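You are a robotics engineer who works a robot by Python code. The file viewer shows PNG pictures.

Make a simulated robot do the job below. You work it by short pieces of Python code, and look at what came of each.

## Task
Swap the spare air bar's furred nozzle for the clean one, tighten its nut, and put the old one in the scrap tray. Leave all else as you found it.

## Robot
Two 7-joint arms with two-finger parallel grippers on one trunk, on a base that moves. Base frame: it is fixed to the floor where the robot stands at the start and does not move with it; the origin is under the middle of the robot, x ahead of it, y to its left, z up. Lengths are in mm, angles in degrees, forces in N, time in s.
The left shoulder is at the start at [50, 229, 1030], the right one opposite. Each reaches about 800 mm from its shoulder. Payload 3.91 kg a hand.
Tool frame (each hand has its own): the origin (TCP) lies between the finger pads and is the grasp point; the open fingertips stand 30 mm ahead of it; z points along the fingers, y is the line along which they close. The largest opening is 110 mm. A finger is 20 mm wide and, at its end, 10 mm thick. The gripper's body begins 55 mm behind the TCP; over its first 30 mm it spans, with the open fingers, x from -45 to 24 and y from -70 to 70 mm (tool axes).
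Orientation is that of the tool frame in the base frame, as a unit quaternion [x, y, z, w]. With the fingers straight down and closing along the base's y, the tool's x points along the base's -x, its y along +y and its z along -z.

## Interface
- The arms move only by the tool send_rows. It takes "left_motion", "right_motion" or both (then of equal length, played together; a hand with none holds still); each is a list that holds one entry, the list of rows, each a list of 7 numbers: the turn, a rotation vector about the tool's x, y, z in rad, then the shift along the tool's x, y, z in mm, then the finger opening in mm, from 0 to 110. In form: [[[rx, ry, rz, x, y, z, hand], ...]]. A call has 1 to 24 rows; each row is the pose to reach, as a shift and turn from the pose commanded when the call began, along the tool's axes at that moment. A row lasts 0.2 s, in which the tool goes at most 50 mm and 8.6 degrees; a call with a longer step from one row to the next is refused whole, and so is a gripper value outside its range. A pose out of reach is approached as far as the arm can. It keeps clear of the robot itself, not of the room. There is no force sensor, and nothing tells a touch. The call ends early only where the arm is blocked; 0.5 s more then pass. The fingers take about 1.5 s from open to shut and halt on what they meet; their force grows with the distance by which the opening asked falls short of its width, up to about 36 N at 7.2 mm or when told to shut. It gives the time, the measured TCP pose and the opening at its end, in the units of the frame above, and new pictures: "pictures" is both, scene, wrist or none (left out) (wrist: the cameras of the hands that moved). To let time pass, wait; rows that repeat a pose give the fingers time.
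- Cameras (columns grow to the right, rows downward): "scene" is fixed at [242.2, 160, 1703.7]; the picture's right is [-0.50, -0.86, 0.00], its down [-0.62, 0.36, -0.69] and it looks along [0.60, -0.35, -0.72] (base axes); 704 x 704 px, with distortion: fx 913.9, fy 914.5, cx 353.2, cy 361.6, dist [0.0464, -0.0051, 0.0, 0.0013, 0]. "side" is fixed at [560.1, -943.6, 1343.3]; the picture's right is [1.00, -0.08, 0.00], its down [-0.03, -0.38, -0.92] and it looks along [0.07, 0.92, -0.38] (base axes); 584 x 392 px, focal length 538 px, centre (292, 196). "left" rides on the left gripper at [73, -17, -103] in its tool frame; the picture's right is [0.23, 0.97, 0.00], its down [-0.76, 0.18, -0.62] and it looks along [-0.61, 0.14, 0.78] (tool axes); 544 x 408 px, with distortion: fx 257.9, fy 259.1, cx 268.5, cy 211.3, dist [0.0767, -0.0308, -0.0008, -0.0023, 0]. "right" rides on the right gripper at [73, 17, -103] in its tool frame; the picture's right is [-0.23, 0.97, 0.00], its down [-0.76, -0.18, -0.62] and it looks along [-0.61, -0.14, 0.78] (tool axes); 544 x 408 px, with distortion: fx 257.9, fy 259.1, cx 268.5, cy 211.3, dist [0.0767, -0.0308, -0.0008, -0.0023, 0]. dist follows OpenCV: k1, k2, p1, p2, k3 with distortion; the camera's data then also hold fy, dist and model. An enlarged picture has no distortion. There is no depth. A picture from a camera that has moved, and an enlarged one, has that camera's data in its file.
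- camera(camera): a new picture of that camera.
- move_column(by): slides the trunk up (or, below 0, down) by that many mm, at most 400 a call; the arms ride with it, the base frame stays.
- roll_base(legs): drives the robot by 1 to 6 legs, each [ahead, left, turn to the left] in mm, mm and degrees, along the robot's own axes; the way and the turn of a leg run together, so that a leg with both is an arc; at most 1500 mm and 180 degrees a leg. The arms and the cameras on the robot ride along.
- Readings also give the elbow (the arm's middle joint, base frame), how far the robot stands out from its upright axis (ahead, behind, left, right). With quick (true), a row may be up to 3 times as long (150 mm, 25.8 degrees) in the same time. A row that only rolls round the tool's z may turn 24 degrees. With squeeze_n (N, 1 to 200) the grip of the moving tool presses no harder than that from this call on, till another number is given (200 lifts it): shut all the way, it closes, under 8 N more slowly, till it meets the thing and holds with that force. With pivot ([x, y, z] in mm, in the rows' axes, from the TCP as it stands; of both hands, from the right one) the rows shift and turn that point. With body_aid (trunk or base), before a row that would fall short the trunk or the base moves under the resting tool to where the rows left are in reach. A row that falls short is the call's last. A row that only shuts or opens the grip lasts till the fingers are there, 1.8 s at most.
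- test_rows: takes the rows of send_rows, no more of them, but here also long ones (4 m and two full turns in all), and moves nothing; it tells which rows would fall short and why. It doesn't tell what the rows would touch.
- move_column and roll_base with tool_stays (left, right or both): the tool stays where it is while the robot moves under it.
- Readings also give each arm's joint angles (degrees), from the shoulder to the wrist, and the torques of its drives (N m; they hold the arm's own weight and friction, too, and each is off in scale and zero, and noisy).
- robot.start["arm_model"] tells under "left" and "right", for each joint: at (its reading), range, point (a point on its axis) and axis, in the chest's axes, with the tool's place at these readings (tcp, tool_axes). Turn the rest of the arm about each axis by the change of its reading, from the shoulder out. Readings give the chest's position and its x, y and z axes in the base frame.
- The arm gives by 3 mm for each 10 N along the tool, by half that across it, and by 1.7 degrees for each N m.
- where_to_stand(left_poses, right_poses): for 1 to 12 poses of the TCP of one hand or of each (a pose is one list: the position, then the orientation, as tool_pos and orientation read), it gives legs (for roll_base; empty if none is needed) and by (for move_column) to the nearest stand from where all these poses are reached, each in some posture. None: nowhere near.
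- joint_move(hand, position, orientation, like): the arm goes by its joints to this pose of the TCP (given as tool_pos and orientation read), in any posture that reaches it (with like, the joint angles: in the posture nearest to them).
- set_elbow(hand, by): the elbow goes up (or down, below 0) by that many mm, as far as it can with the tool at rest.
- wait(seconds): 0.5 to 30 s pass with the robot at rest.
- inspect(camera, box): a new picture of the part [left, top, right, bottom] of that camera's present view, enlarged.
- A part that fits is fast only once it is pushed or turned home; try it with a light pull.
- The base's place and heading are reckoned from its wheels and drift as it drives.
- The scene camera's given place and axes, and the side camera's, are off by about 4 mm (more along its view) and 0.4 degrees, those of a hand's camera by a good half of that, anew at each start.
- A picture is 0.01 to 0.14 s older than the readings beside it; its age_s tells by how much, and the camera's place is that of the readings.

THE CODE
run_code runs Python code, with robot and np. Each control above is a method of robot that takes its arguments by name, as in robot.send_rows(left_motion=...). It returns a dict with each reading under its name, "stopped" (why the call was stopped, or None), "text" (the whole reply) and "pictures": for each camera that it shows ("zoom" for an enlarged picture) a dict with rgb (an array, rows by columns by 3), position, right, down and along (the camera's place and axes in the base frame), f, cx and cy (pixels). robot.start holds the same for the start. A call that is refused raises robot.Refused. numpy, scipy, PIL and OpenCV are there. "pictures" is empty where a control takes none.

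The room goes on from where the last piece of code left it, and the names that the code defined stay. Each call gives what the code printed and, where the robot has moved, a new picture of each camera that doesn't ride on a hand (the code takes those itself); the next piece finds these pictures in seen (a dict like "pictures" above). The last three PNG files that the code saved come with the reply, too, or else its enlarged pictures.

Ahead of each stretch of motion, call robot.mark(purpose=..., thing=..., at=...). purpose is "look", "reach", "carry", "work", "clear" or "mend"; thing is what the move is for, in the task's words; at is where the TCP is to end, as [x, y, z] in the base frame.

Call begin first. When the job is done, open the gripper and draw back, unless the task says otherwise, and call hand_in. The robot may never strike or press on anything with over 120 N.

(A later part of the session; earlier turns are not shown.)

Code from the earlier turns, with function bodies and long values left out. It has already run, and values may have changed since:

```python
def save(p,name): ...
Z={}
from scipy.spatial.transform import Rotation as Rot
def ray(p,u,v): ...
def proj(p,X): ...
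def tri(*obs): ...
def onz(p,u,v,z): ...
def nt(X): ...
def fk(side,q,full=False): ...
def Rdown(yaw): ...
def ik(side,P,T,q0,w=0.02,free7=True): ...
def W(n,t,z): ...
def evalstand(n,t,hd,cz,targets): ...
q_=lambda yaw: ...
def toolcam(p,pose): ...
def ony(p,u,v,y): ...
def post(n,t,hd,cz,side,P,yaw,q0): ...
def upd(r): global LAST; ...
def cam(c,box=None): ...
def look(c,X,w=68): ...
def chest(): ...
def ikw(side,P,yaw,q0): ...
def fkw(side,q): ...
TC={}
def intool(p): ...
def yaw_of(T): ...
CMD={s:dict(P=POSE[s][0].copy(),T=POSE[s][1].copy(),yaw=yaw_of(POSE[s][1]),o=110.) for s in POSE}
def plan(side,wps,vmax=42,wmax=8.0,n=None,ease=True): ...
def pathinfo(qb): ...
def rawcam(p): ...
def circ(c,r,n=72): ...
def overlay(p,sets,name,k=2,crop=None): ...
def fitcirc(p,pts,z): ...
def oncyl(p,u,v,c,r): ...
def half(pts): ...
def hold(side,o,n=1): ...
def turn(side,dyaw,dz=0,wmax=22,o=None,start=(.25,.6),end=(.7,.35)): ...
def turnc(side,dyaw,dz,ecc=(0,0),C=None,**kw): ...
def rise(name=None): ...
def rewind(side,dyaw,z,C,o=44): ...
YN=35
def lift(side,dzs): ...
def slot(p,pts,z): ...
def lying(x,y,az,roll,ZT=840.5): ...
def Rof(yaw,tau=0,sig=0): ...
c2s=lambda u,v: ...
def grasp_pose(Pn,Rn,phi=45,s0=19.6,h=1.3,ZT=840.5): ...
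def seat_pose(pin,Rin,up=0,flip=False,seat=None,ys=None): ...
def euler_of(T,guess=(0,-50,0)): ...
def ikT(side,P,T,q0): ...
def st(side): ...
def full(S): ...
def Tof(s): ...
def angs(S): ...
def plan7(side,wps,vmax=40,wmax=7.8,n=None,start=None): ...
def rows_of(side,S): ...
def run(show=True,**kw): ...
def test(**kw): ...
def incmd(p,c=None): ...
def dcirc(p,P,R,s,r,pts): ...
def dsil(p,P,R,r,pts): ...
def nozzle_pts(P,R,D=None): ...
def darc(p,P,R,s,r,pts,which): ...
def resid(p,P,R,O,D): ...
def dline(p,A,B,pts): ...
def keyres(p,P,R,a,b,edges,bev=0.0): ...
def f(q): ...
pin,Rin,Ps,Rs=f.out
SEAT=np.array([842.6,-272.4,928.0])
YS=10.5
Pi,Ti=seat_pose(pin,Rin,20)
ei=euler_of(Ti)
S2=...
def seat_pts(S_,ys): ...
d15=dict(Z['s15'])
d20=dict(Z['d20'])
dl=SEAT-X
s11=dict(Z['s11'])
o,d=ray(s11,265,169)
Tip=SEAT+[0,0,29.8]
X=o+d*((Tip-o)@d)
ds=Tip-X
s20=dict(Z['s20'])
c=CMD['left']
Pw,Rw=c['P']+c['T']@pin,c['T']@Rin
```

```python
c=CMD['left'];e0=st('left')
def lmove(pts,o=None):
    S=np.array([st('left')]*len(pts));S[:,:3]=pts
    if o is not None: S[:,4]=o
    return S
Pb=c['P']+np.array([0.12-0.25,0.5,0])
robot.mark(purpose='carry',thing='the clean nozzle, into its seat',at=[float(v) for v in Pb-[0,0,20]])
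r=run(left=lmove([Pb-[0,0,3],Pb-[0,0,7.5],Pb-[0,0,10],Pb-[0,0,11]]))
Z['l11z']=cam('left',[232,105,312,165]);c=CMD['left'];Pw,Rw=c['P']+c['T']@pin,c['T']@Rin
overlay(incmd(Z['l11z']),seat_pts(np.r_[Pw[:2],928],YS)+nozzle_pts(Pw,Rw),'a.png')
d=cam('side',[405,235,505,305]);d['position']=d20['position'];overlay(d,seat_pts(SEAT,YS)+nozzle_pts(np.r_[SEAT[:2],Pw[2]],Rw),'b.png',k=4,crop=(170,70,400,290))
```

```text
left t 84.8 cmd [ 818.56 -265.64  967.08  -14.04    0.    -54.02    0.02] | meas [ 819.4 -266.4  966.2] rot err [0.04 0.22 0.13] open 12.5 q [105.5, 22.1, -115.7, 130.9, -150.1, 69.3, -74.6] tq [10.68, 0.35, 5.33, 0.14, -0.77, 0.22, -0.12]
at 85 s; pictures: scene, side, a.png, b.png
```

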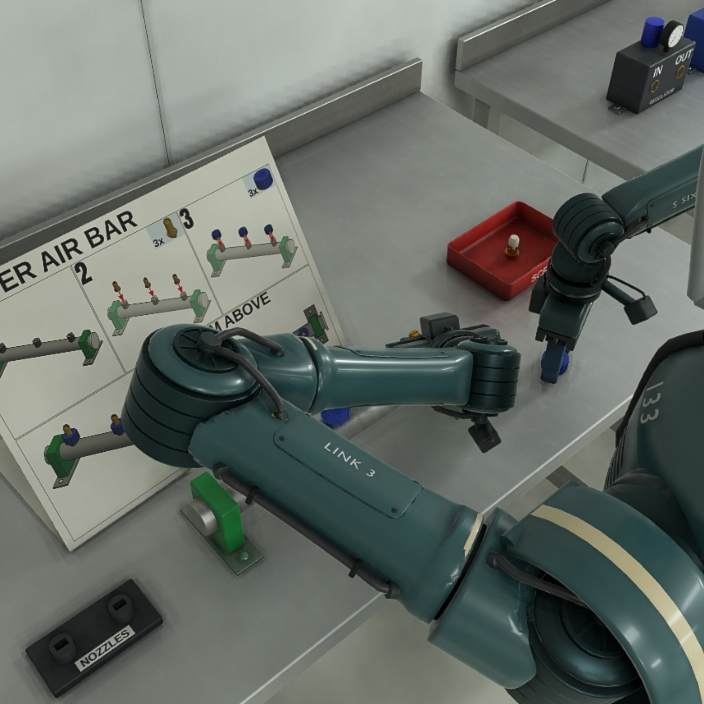

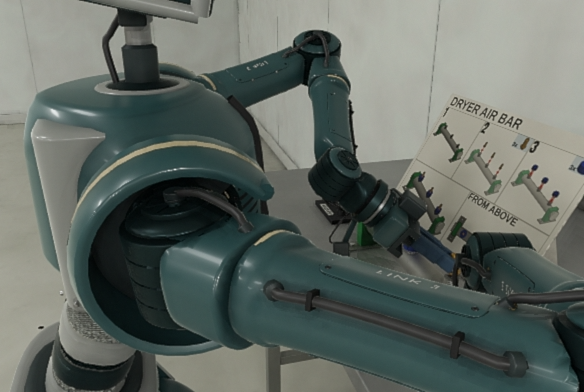

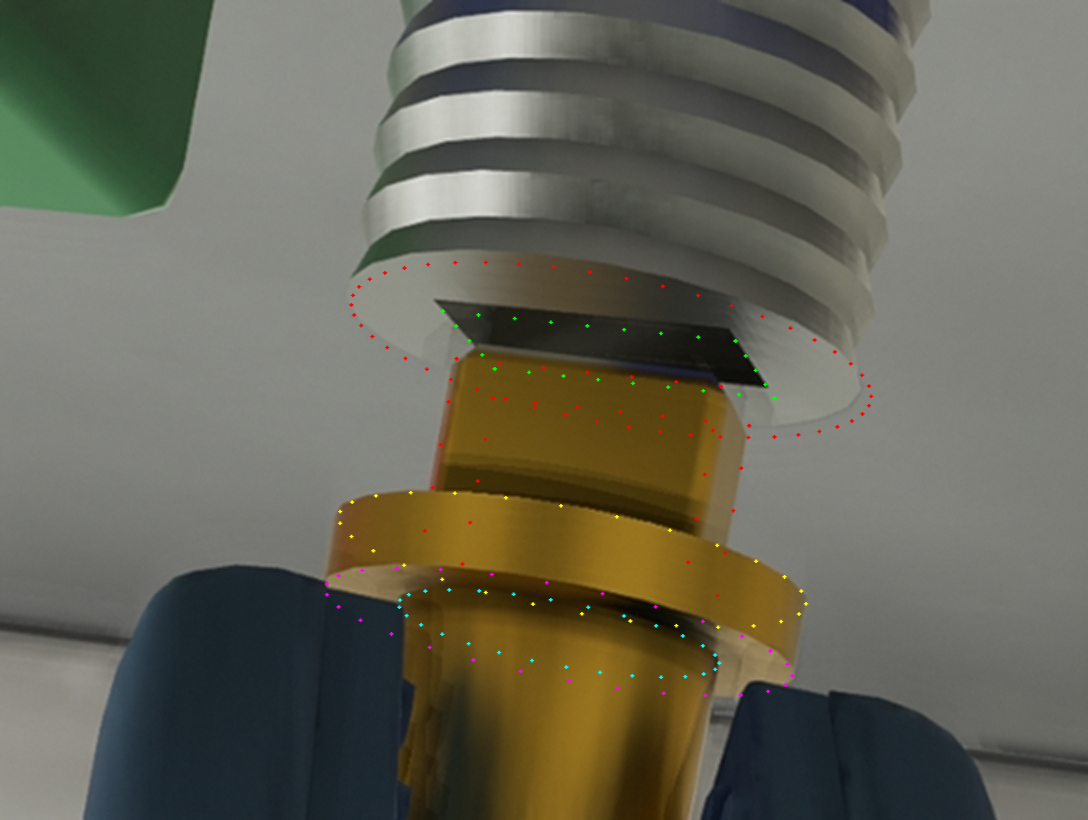

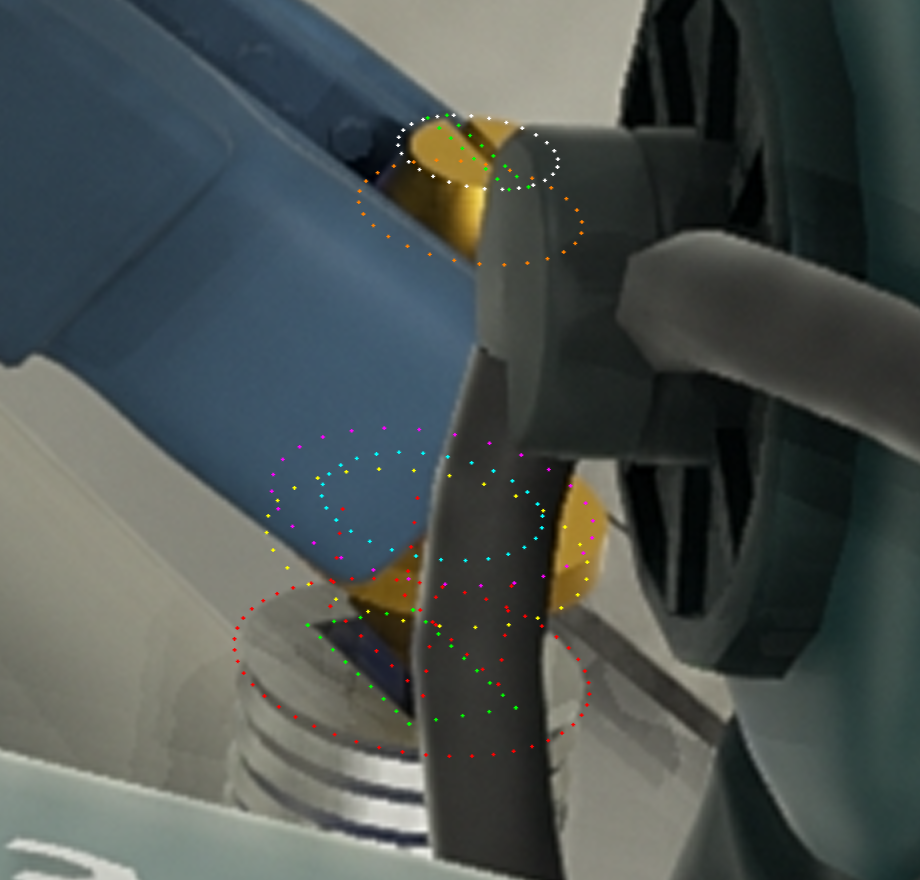

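```python
Pc=CMD['left']['P']+np.array([-0.75,0.0,0])
r=run(left=lmove([Pc-[0,0,.3],Pc-[0,0,1.2],Pc-[0,0,2.5],Pc-[0,0,4.2],Pc-[0,0,6.2],Pc-[0,0,8]]))
Z['l12z']=cam('left',[232,105,312,165]);c=CMD['left'];Pw,Rw=c['P']+c['T']@pin,c['T']@Rin
overlay(incmd(Z['l12z']),seat_pts(np.r_[Pw[:2],927.7],YS)+nozzle_pts(Pw,Rw),'a.png')
d=cam('side',[405,235,505,305]);d['position']=d20['position'];overlay(d,seat_pts(SEAT,YS)+nozzle_pts(np.r_[SEAT[:2],Pw[2]],Rw),'b.png',k=4,crop=(170,70,400,290))
```

```text
left t 86.2 cmd [ 817.81 -265.64  959.08  -14.04    0.    -54.02    0.02] | meas [ 818.  -264.4  959.8] rot err [-0.16 -0.17 -0.08] open 12.5 q [104.2, 22.1, -116.5, 131.0, -152.5, 69.8, -73.8] tq [9.35, 0.67, 3.91, 0.33, -0.04, 0.33, -0.19]
at 86 s; pictures: scene, side, a.png, b.png
```

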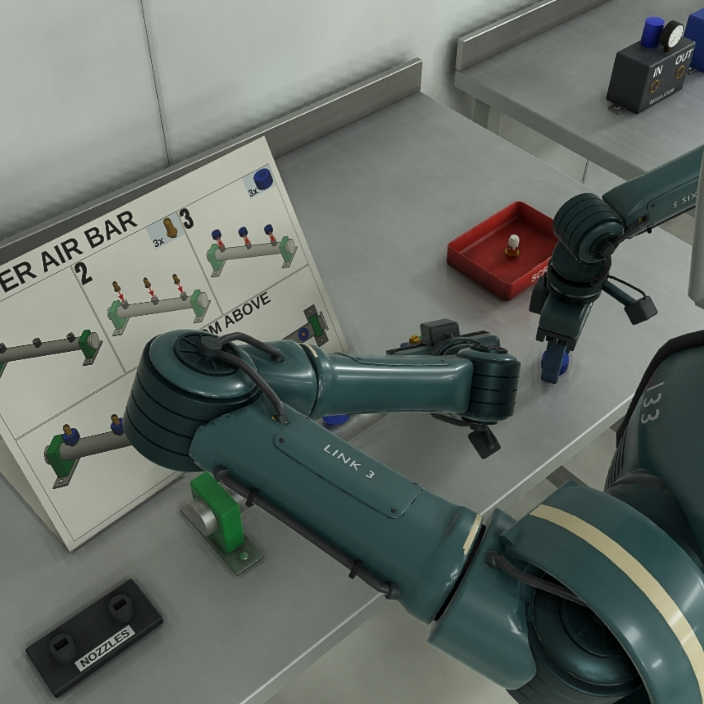

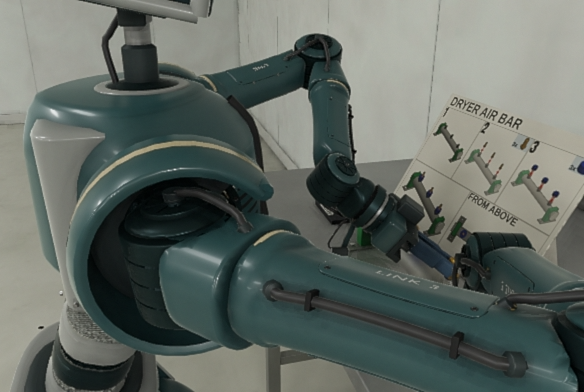

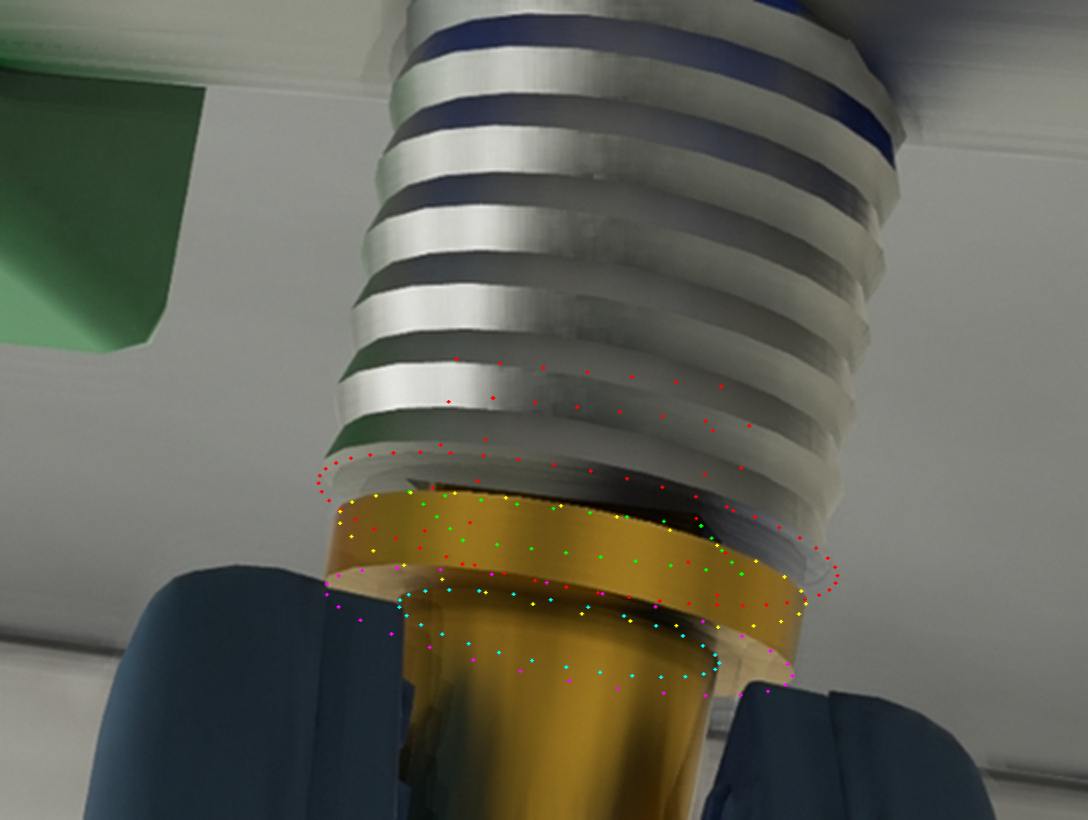

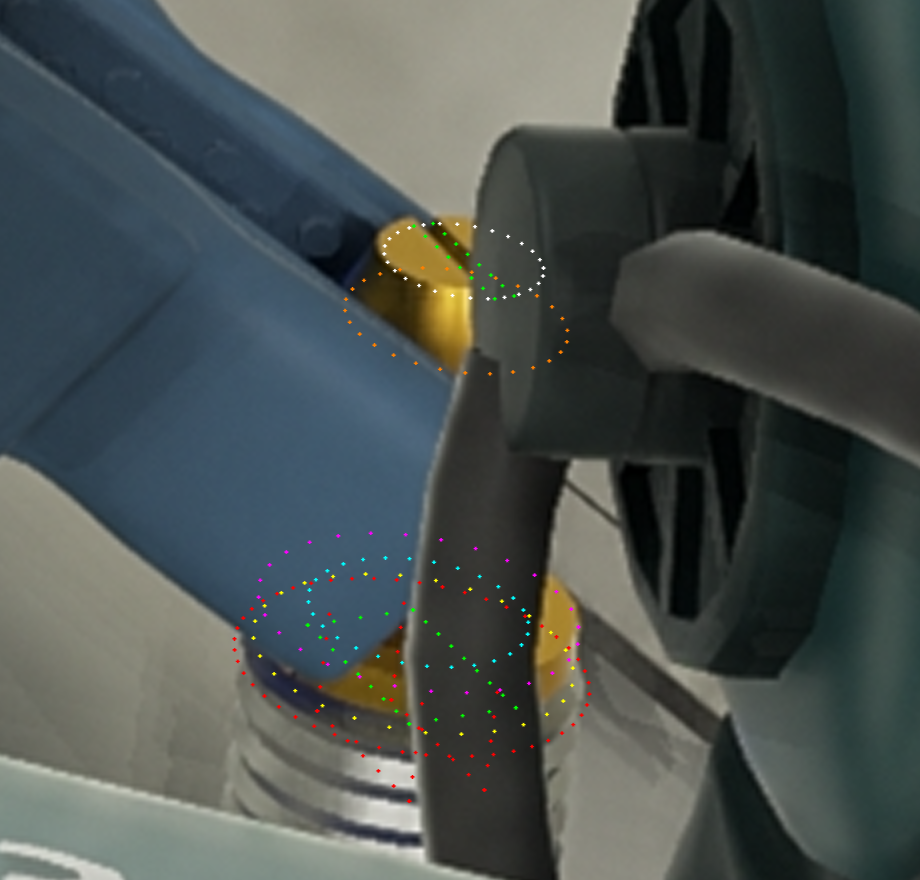

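```python
Pd=CMD['left']['P'].copy()
r=run(left=lmove([Pd-[0,0,1],Pd-[0,0,2],Pd-[0,0,2.6]]))
Z['l13z']=cam('left',[232,105,312,165]);overlay(Z['l13z'],[],'a.png')
d=cam('side',[405,235,505,305]);d['position']=d20['position'];overlay(d,seat_pts(SEAT,YS)+nozzle_pts(SEAT,Rw),'b.png',k=4,crop=(170,70,400,290))
```

```text
left t 87.1 cmd [ 817.81 -265.64  956.48  -14.04    0.    -54.02    0.02] | meas [ 818.  -265.4  957. ] rot err [-0.11 -0.18  0.07] open 12.5 q [104.0, 21.8, -116.6, 130.9, -152.6, 70.0, -73.6] tq [9.85, 0.68, 4.72, 0.88, -0.1, 0.0, -0.21]
at 87 s; pictures: scene, side, a.png, b.png
```

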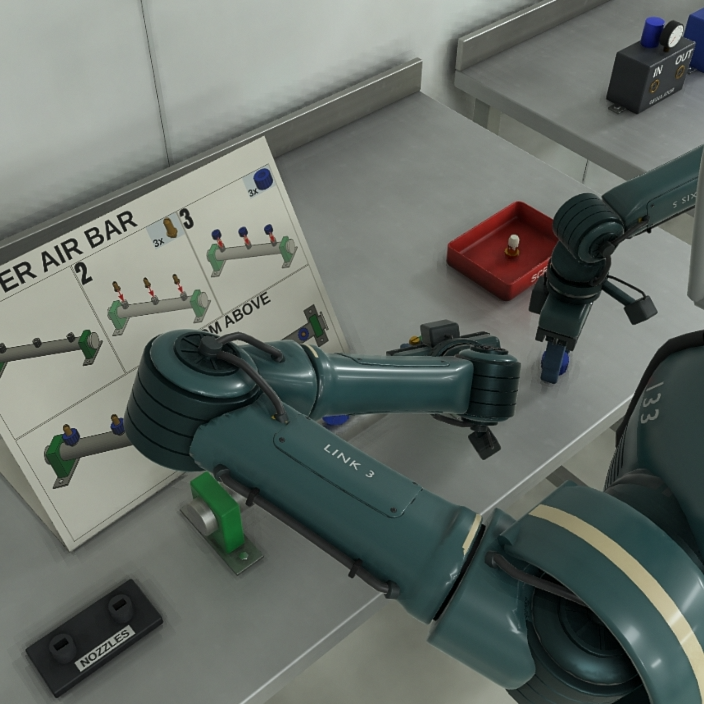

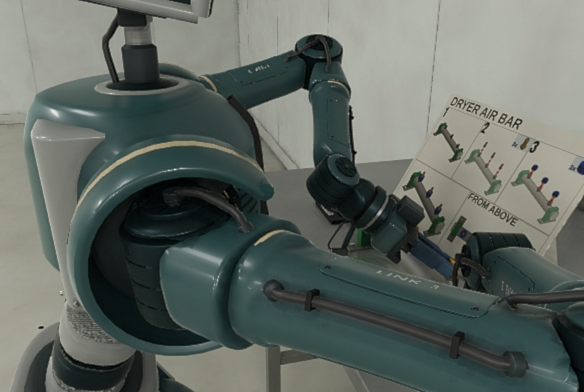

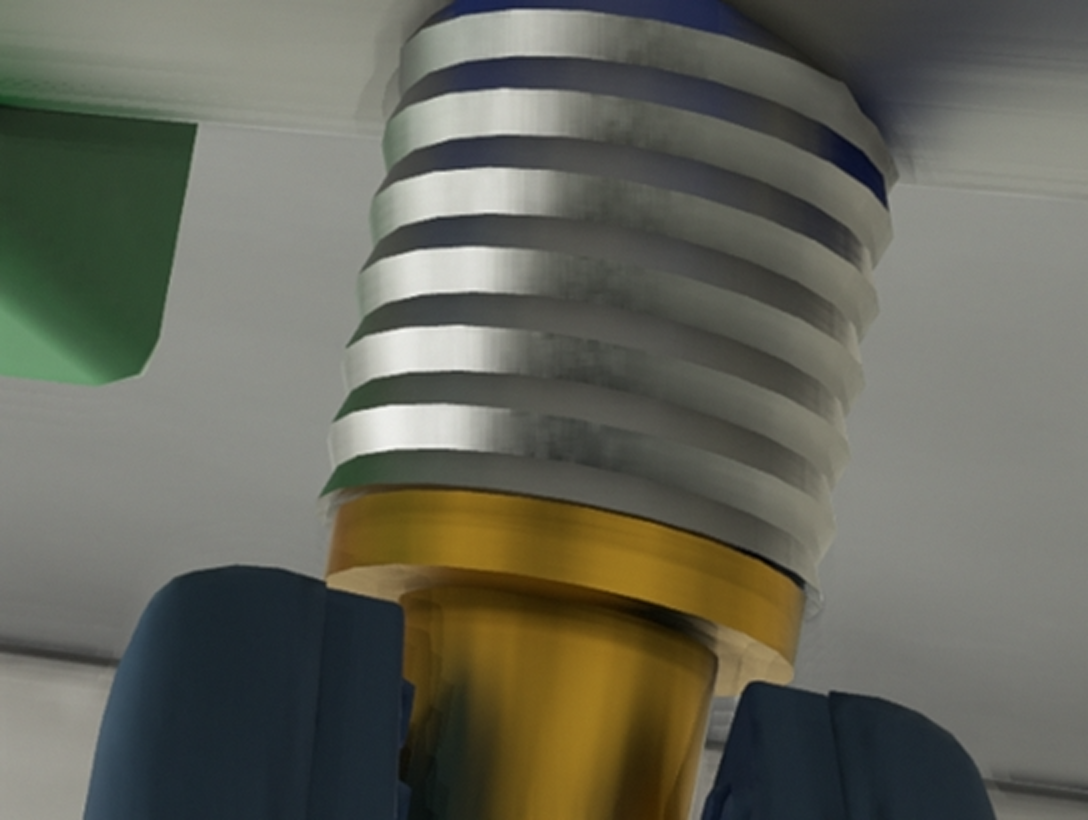

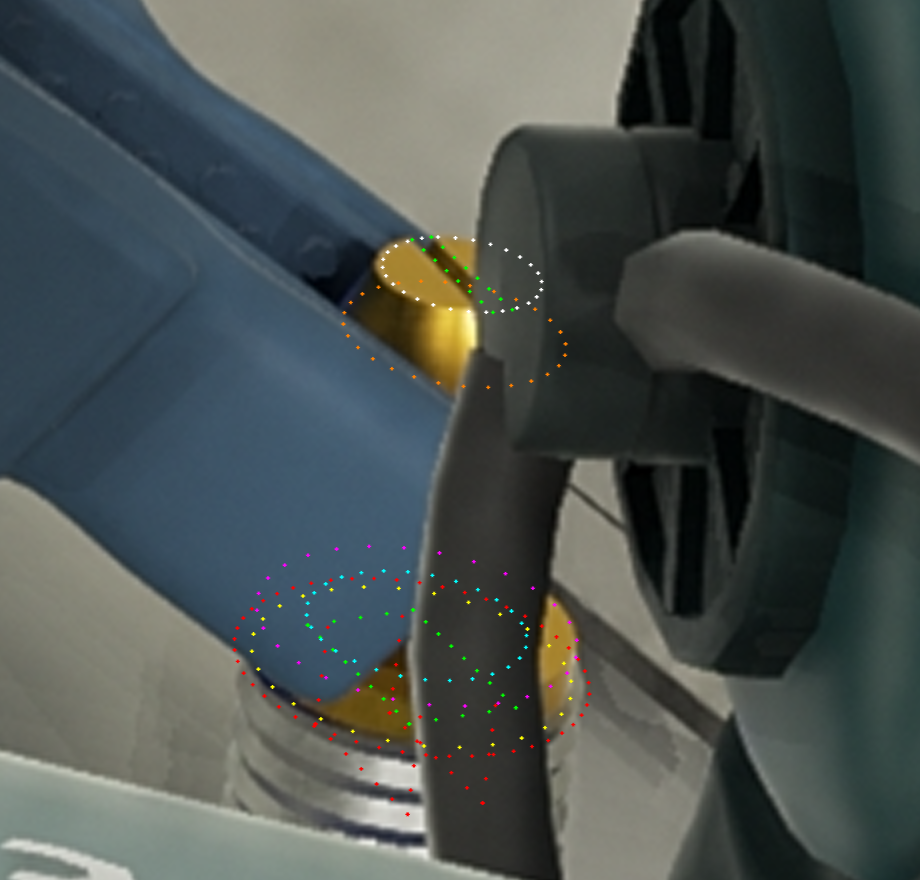

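```python
c=CMD['left'];P=c['P'].copy();PL=W(-70,340,1060)
robot.mark(purpose='clear',thing='the clean nozzle',at=[float(v) for v in PL])
s0=st('left');s0[4]=34
S=plan7('left',[(P+[-6,1.5,22],c['yaw'],34,c['tau']),(P+[-22,12,62],c['yaw']+1,44,c['tau']+3),(W(-65,170,1055),0,70,-25),(PL,10,90,0)],start=s0)
print(len(S),test(left=np.vstack([s0,S])))
r=run(left=np.vstack([s0,S]))
Z['s21']=cam('scene',[370,310,490,430]);Z['s21']['position']=s20['position'];overlay(Z['s21'],nozzle_pts(SEAT,Rot.from_euler('z',YS,degrees=True).as_matrix())[:5],'a.png',k=3,crop=(140,110,400,400));save(Z['s21'],'b.png')
```

```text
12 every row is in reach
left t 90.5 cmd [ 710.73   48.66 1060.     10.     90.     -0.      0.  ] | meas [ 711.3   48.6 1061.7] rot err [-0.   0.   0.1] open 92.5 q [130.7, 71.3, -113.5, 116.5, -72.0, 98.3, -136.6] tq [6.96, -5.17, 5.97, -0.6, -0.05, 0.03, -0.15]
at 91 s; pictures: scene, side, a.png, b.png
```

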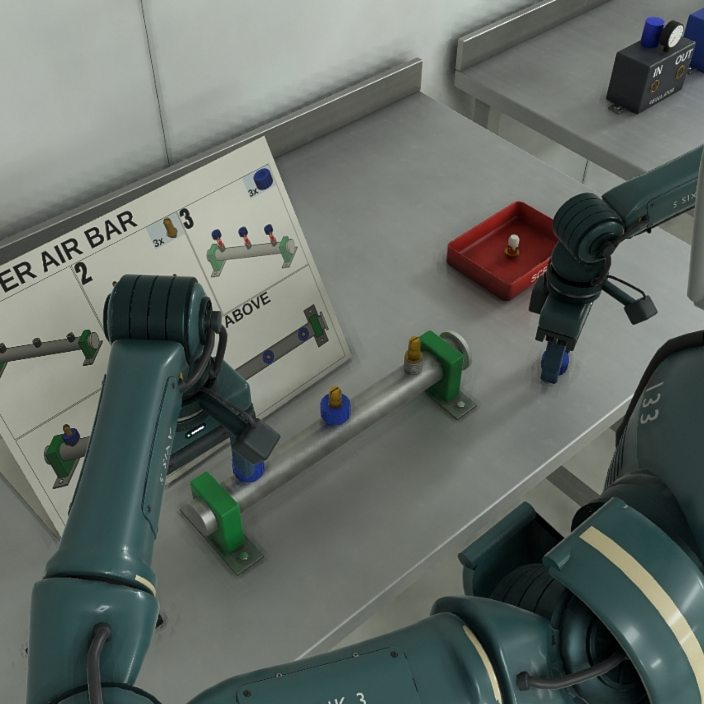

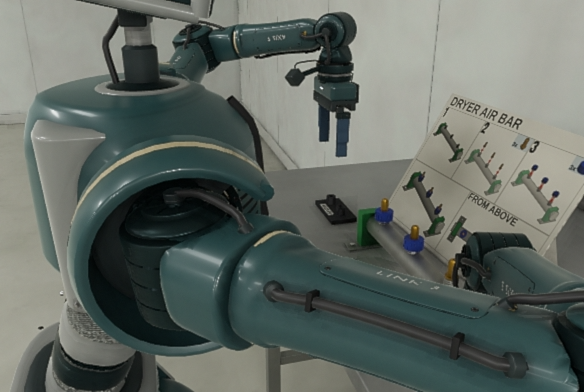

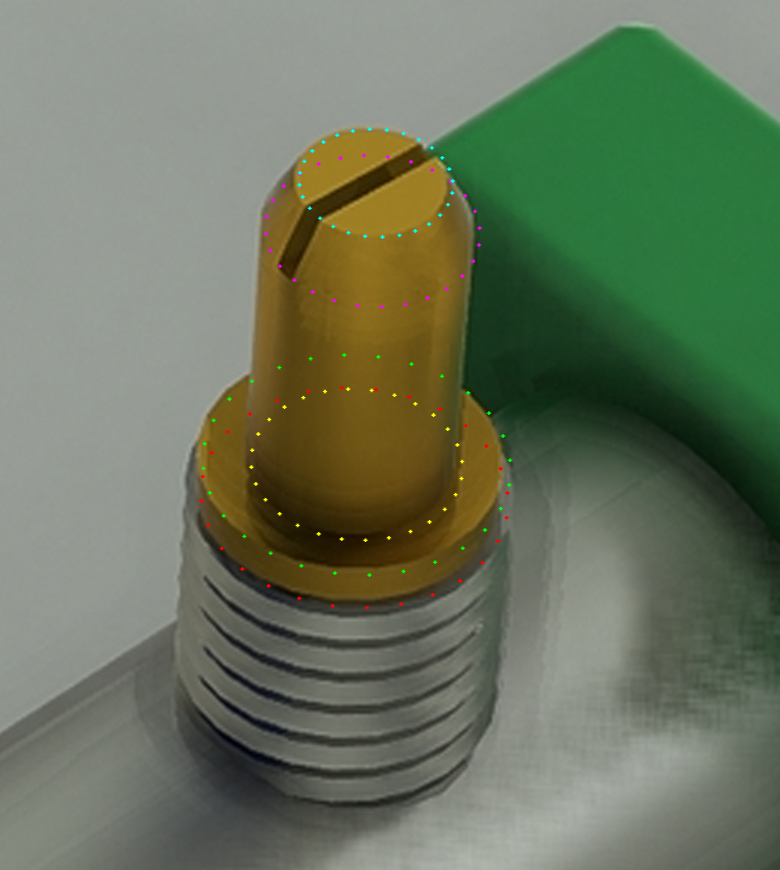

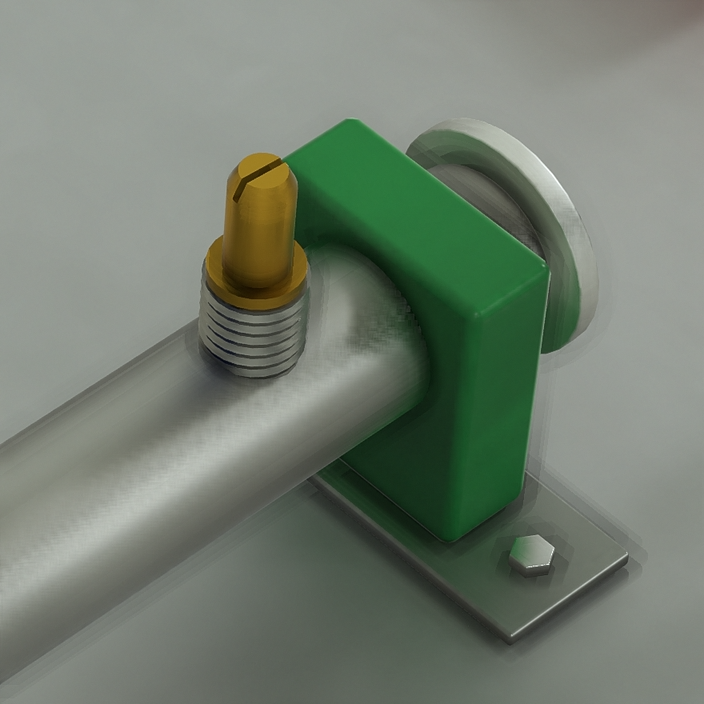

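```python
P=CMD['right']['P']+[0.45,-0.65,-0.2]
robot.mark(purpose='reach',thing='the nut',at=[float(v) for v in P])
r=run(right=np.array([np.r_[P,YN,40],np.r_[P,YN,0]]))
p=rise('r22z');overlay(intool(p),[circ([-.2,-.2,15.5],16.1)],'a.png')
robot.mark(purpose='carry',thing='the nut, onto the clean nozzle',at=[843.0,-272.1,958.])
S=plan7('right',[(P+[0,0,30],YN+1,0),(W(-66,-165,965),44,0),(W(-22,-55,1008),60,0),([842.9,-272.1,1006],67,0),([842.9,-272.1,996],67,0)],vmax=30)
print(len(S));r=run(right=S)
p=rise('r23z');overlay(intool(p),[circ([-.2,-.2,15.5],16.1)],'b.png')
d=cam('side',[405,235,505,305]);Z['d23']=d;save(d,'c.png')
```

```text
right t 91.5 cmd [ 804.64 -468.63  874.6    35.      0.      0.      0.  ] | meas [ 806.1 -469.1  875.1] rot err [-0.07  0.22 -0.09] open 33.1 q [96.6, 52.9, -111.3, 122.8, -95.3, 74.3, -134.4] tq [10.29, -0.86, 5.43, 0.21, -0.04, -0.03, 0.01]
13
right t 94.7 cmd [ 842.9 -272.1  996.    67.     0.     0.     0. ] | meas [ 843.6 -272.2  994.8] rot err [ 0.25  0.03 -0.  ] open 33.1 q [103.0, 16.7, -97.0, 92.7, -77.6, 86.1, -161.4] tq [14.29, 0.77, 6.39, -1.28, 0.05, 0.05, 0.04]
at 95 s; pictures: scene, side, a.png, b.png, c.png
```

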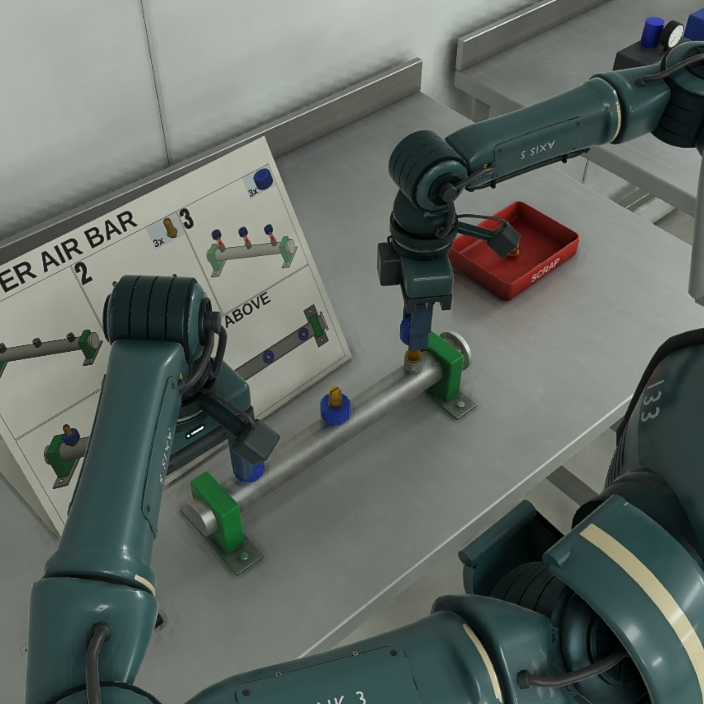

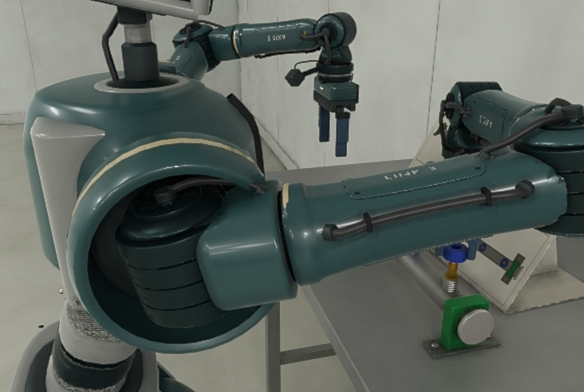

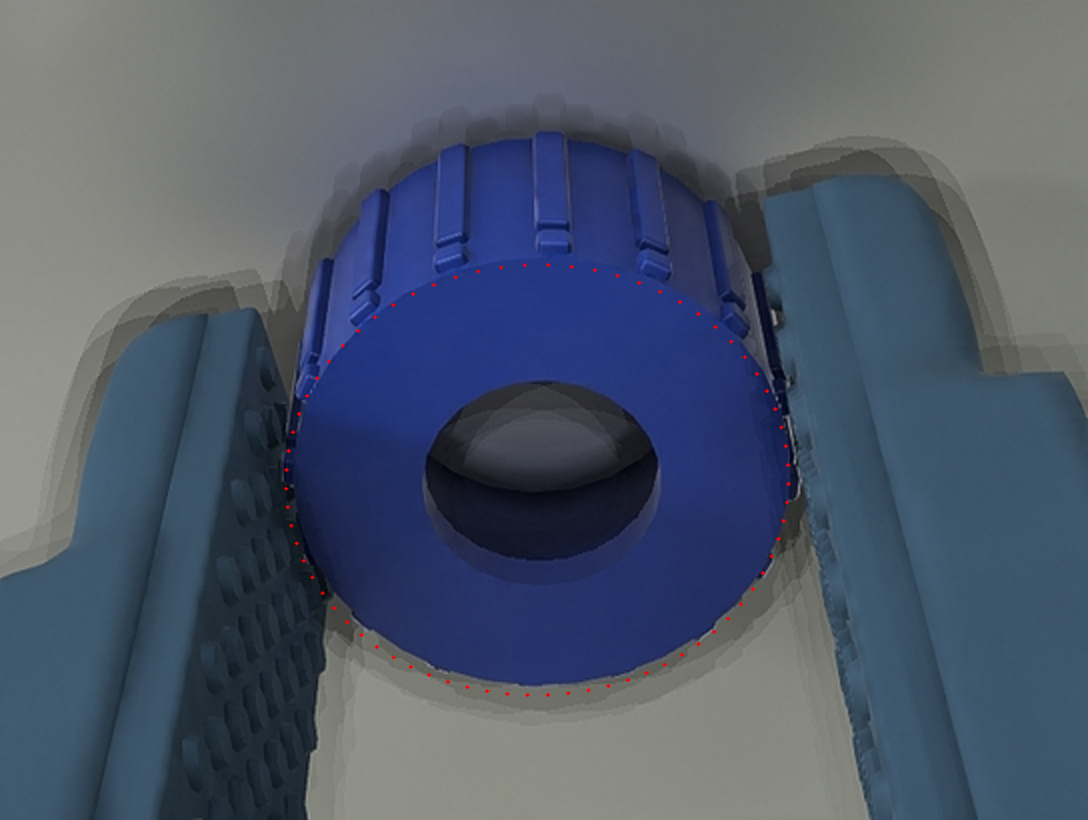

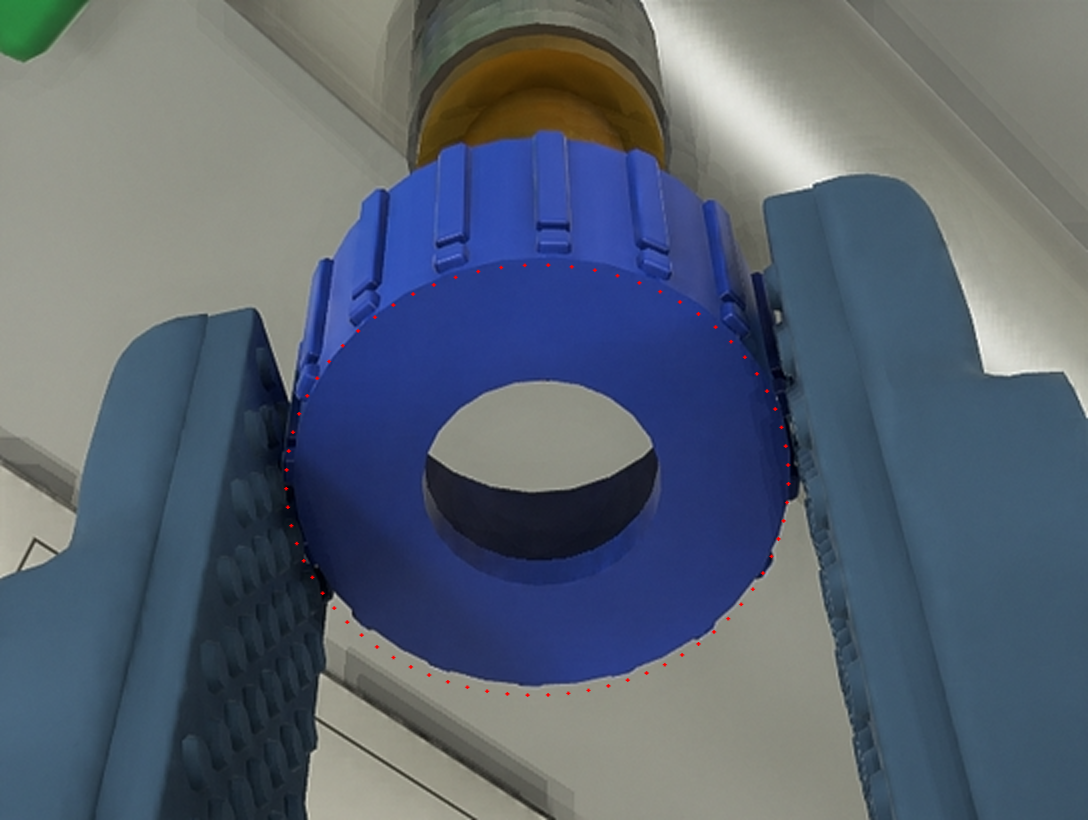

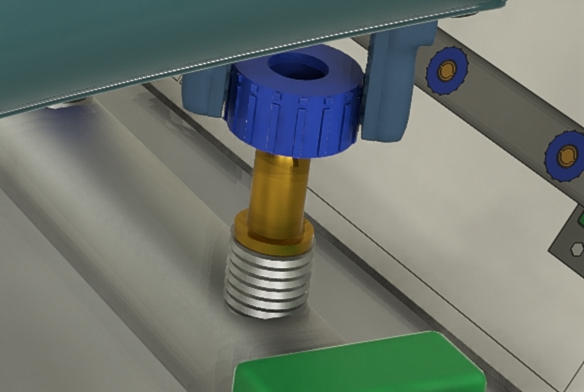

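```python
pt=intool(Z['r23z'])
for z in (64,65,66): print(z,fitcirc(pt,half([(425,130),(470,68),(540,48),(610,68),(657,125),(419,160),(663,160)]),z))
for z in (15.5,16.2,17): print(z,fitcirc(pt,half([(294,465),(540,258),(787,470),(540,684),(360,613),(715,623),(380,312),(700,318)]),z))
d=dict(Z['d23']);d['position']=d20['position']
overlay(d,[circ(np.r_[SEAT[:2],979.3],16),circ(np.r_[SEAT[:2],979.3],7.6,24),circ(np.r_[SEAT[:2],960.7],16)]+nozzle_pts(SEAT,np.eye(3))[:2],'a.png',k=3,crop=(170,30,420,290))
```

```text
64 (array([0.58, 0.85, 9.94]), 0.11)
65 (array([ 0.15,  0.77, 10.  ]), 0.11)
66 (array([-0.28,  0.68, 10.06]), 0.11)
15.5 (array([ 0.3 ,  0.15, 15.73]), 0.38)
16.2 (array([-0.12,  0.06, 15.82]), 0.38)
17 (array([-0.61, -0.04, 15.93]), 0.39)
at 95 s; pictures: a.png
```

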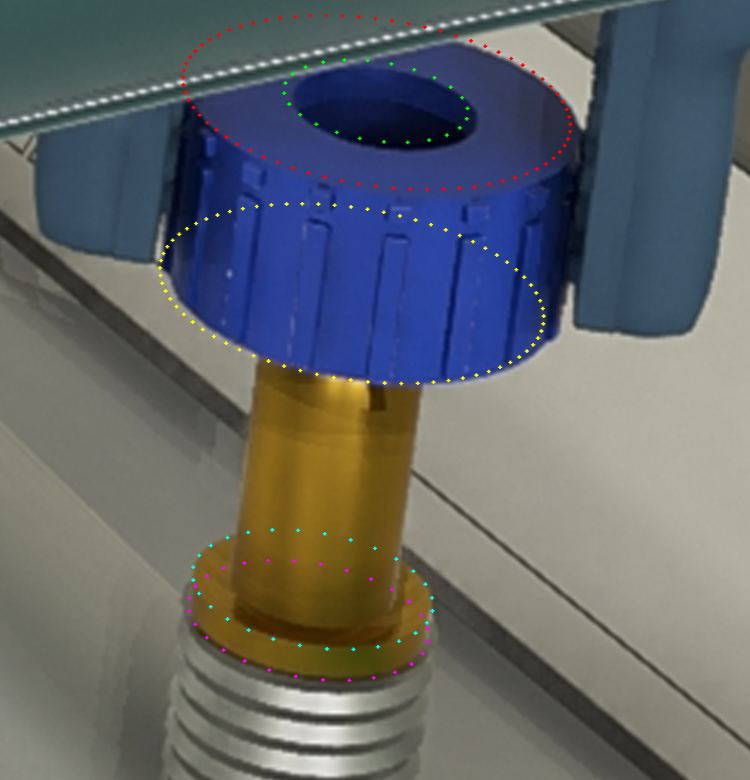

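```python
Pn_=np.array([842.3,-271.9,0])
zs=[993,987,980,975,971,966,962,959.5,958]
S=np.array([np.r_[Pn_[:2],z,67,0] for z in zs])
r=run(right=S)
p=rise('r24z');overlay(intool(p),[circ([-.1,0,16.2],16.0),circ([-.1,0,958-957.3],5,24)],'b.png')
d=cam('side',[405,235,505,305]);d['position']=d20['position'];overlay(d,[circ(np.r_[SEAT[:2],941.8],16),circ(np.r_[SEAT[:2],923.2],16)],'a.png',k=3,crop=(170,110,420,340))
```

```text
right t 96.9 cmd [ 842.3 -271.9  958.    67.     0.     0.     0. ] | meas [ 842.  -272.4  957.3] rot err [ 0.19  0.13 -0.16] open 33.1 q [100.7, 16.6, -100.5, 93.8, -80.0, 81.9, -160.6] tq [14.07, 0.49, 6.26, -1.21, -0.14, 0.05, 0.05]
at 97 s; pictures: scene, side, b.png, a.png
```

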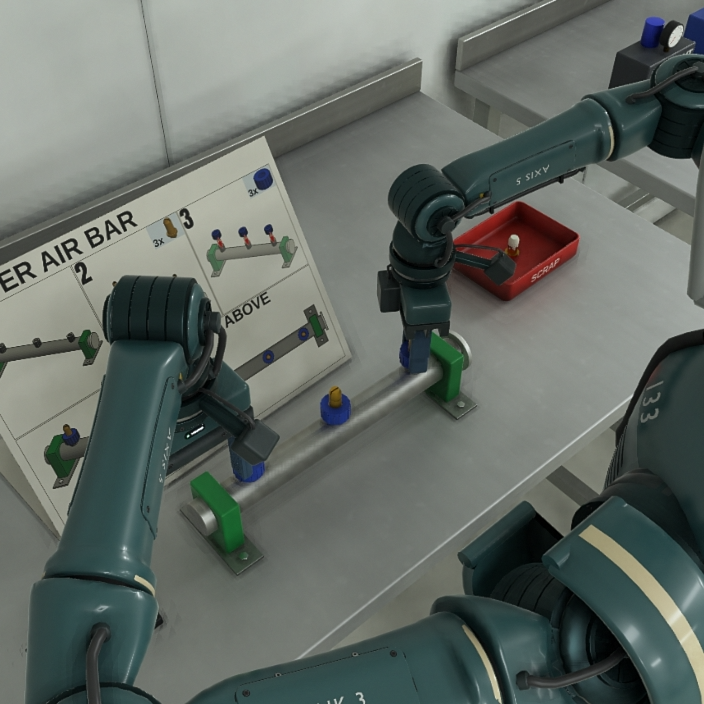

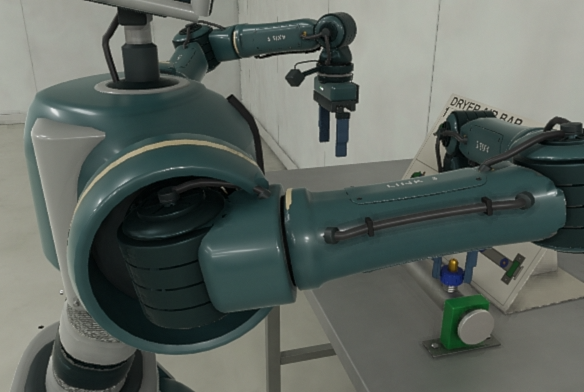

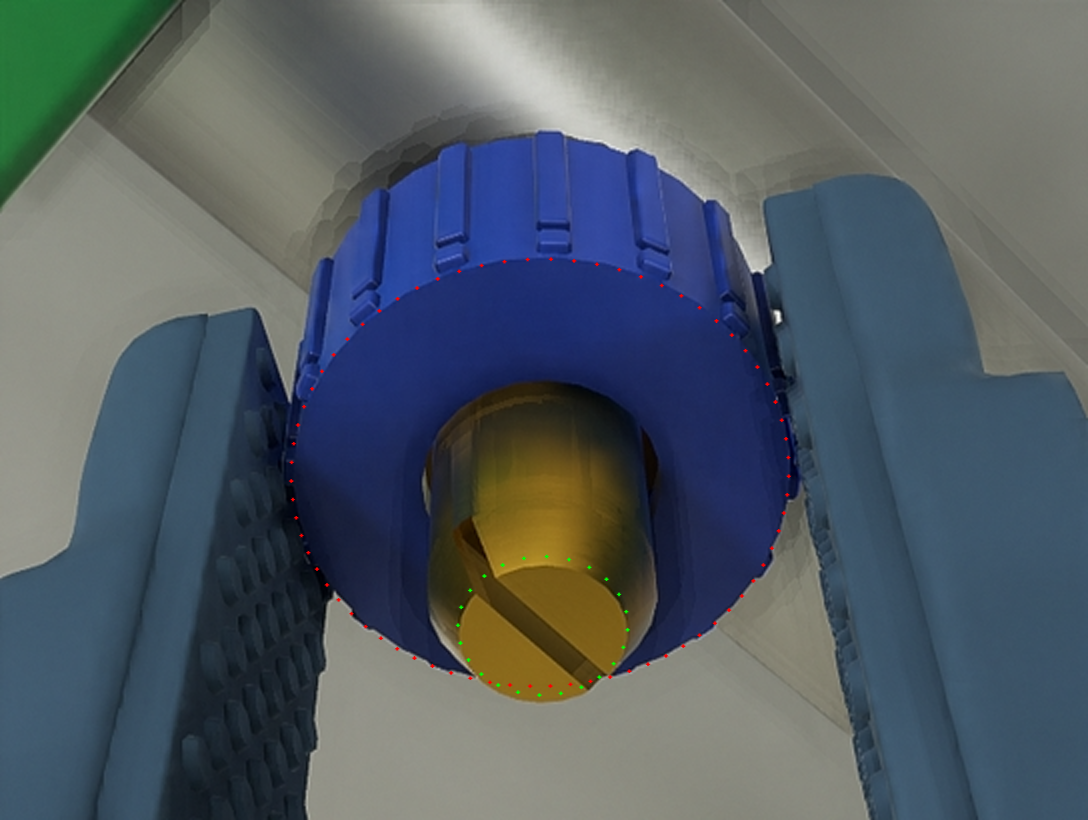

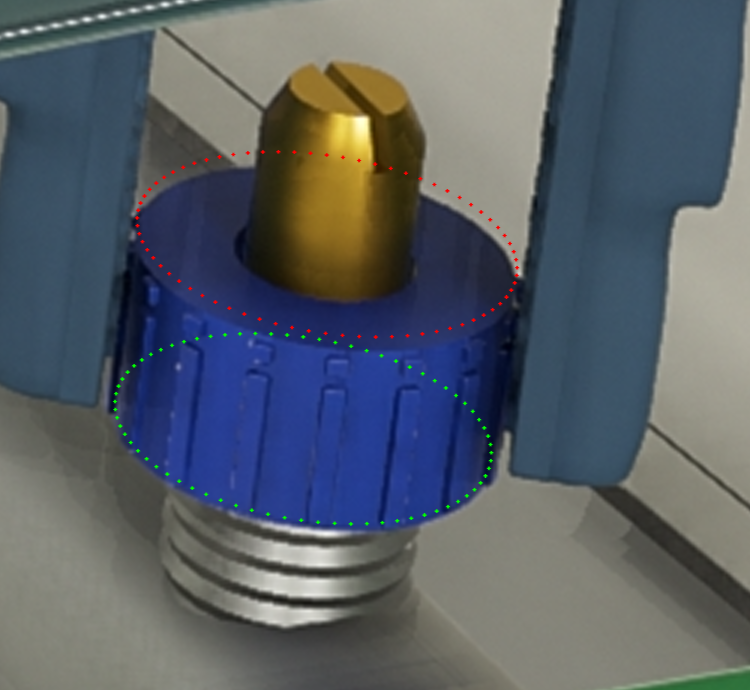

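```python
C=np.array([842.7,-272.1])
robot.mark(purpose='work',thing="screw the clean nozzle's nut on",at=[842.7,-272.1,950.4])
S=turnc('right',-337.5,-2.2,(0,0),C,start=(.2,.4,.7),end=(.7,.35))
S[:,2]-=np.minimum(1.3,0.65*np.arange(1,len(S)+1))
r=run(right=S)
p=rise('r25z');overlay(intool(p),[circ([-.1,0,16.2],16.0),circ([-.1,0,-2.1],5,24)],'b.png')
d=cam('side',[405,235,505,305]);d['position']=d20['position'];overlay(d,[circ(np.r_[SEAT[:2],938.5],16),circ(np.r_[SEAT[:2],920],16)],'a.png',k=3,crop=(170,110,420,340))
```

```text
right t 100.9 cmd [ 842.7 -272.1  954.5 -270.5    0.     0.     0. ] | meas [ 843.  -272.7  955.9] rot err [-0.08  0.08 -0.31] open 33.1 q [125.2, 4.1, -132.2, 93.6, -49.4, 56.5, 164.2] tq [11.98, 1.16, 2.86, -2.74, 0.13, 0.08, 0.07]
at 101 s; pictures: scene, side, b.png, a.png
```

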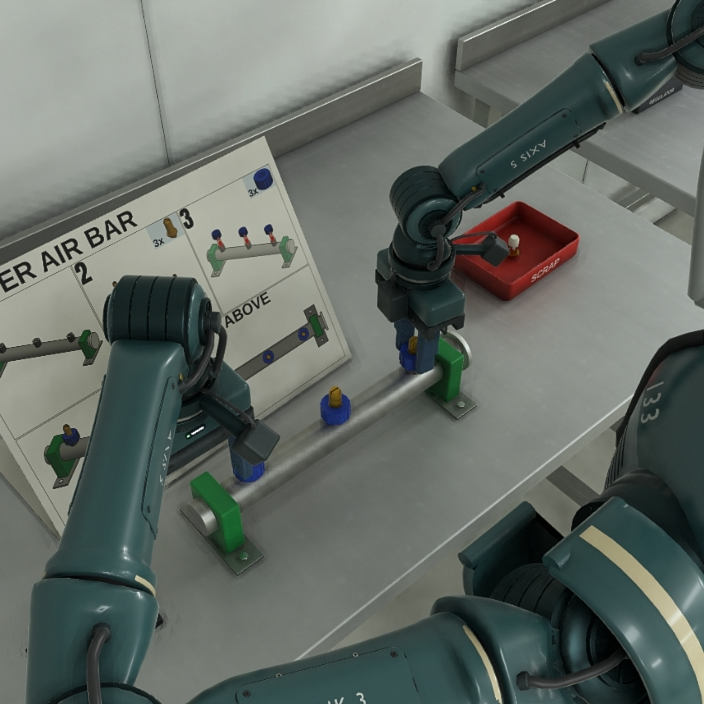

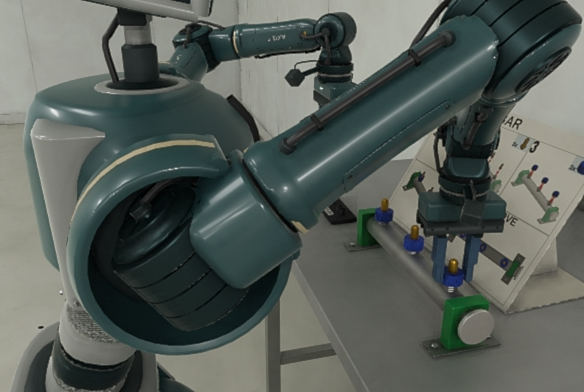

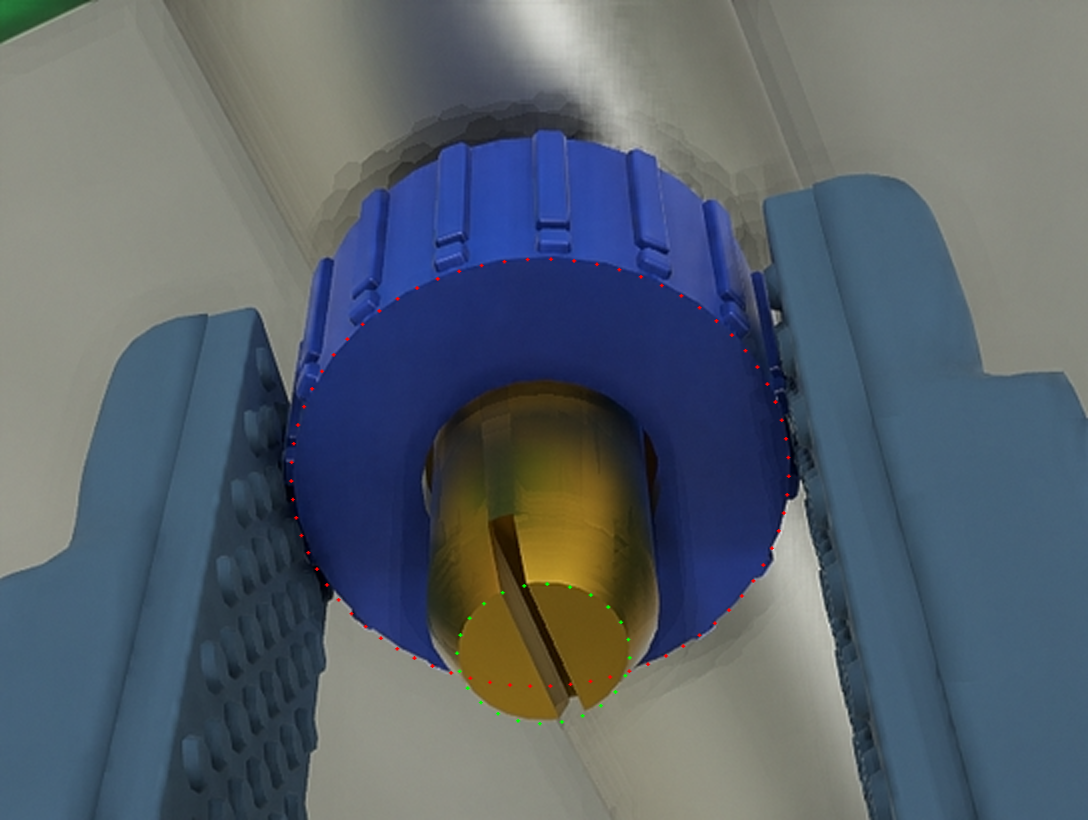

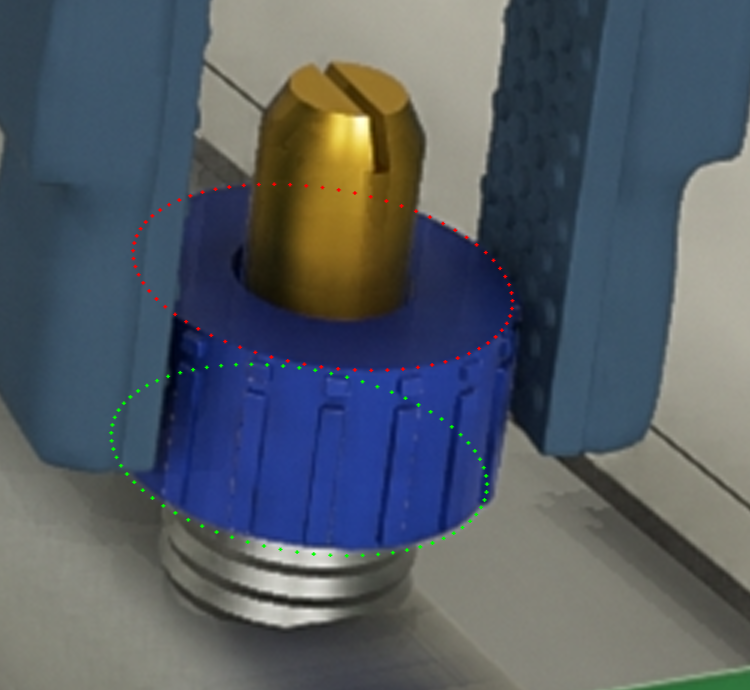

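```python
C=np.array([842.9,-272.2])
r=run(right=rewind('right',337.5,954.6,C))
S=turnc('right',-337.5,-2.2-0.4,(0,0),C,start=(.4,.8),end=(.7,.35))
r=run(right=S)
p=rise('r26z');overlay(intool(p),[circ([-.1,0,15.8],16.0),circ([-.1,0,-4.6],5,24)],'b.png')
d=cam('side',[405,235,505,305]);d['position']=d20['position'];overlay(d,[circ(np.r_[SEAT[:2],936.3],16),circ(np.r_[SEAT[:2],917.8],16)],'a.png',k=3,crop=(170,110,420,340))
```

```text
right t 105.4 cmd [ 842.9 -272.2  954.6   67.     0.     0.     0. ] | meas [ 842.5 -272.5  953.5] rot err [0.1  0.06 0.32] open 32.8 q [100.0, 16.5, -100.3, 93.7, -80.8, 81.9, -161.0] tq [13.65, 1.58, 6.13, -2.19, -0.31, 0.14, -0.05]
right t 109.4 cmd [ 842.9 -272.2  952.  -270.5    0.     0.     0. ] | meas [ 843.4 -271.7  952.3] rot err [-0.08  0.08  0.01] open 32.7 q [124.4, 4.3, -131.8, 93.4, -50.3, 56.7, 164.4] tq [14.74, 2.29, 4.24, -5.28, -0.34, -0.41, 0.08]
at 109 s; pictures: scene, side, b.png, a.png
```

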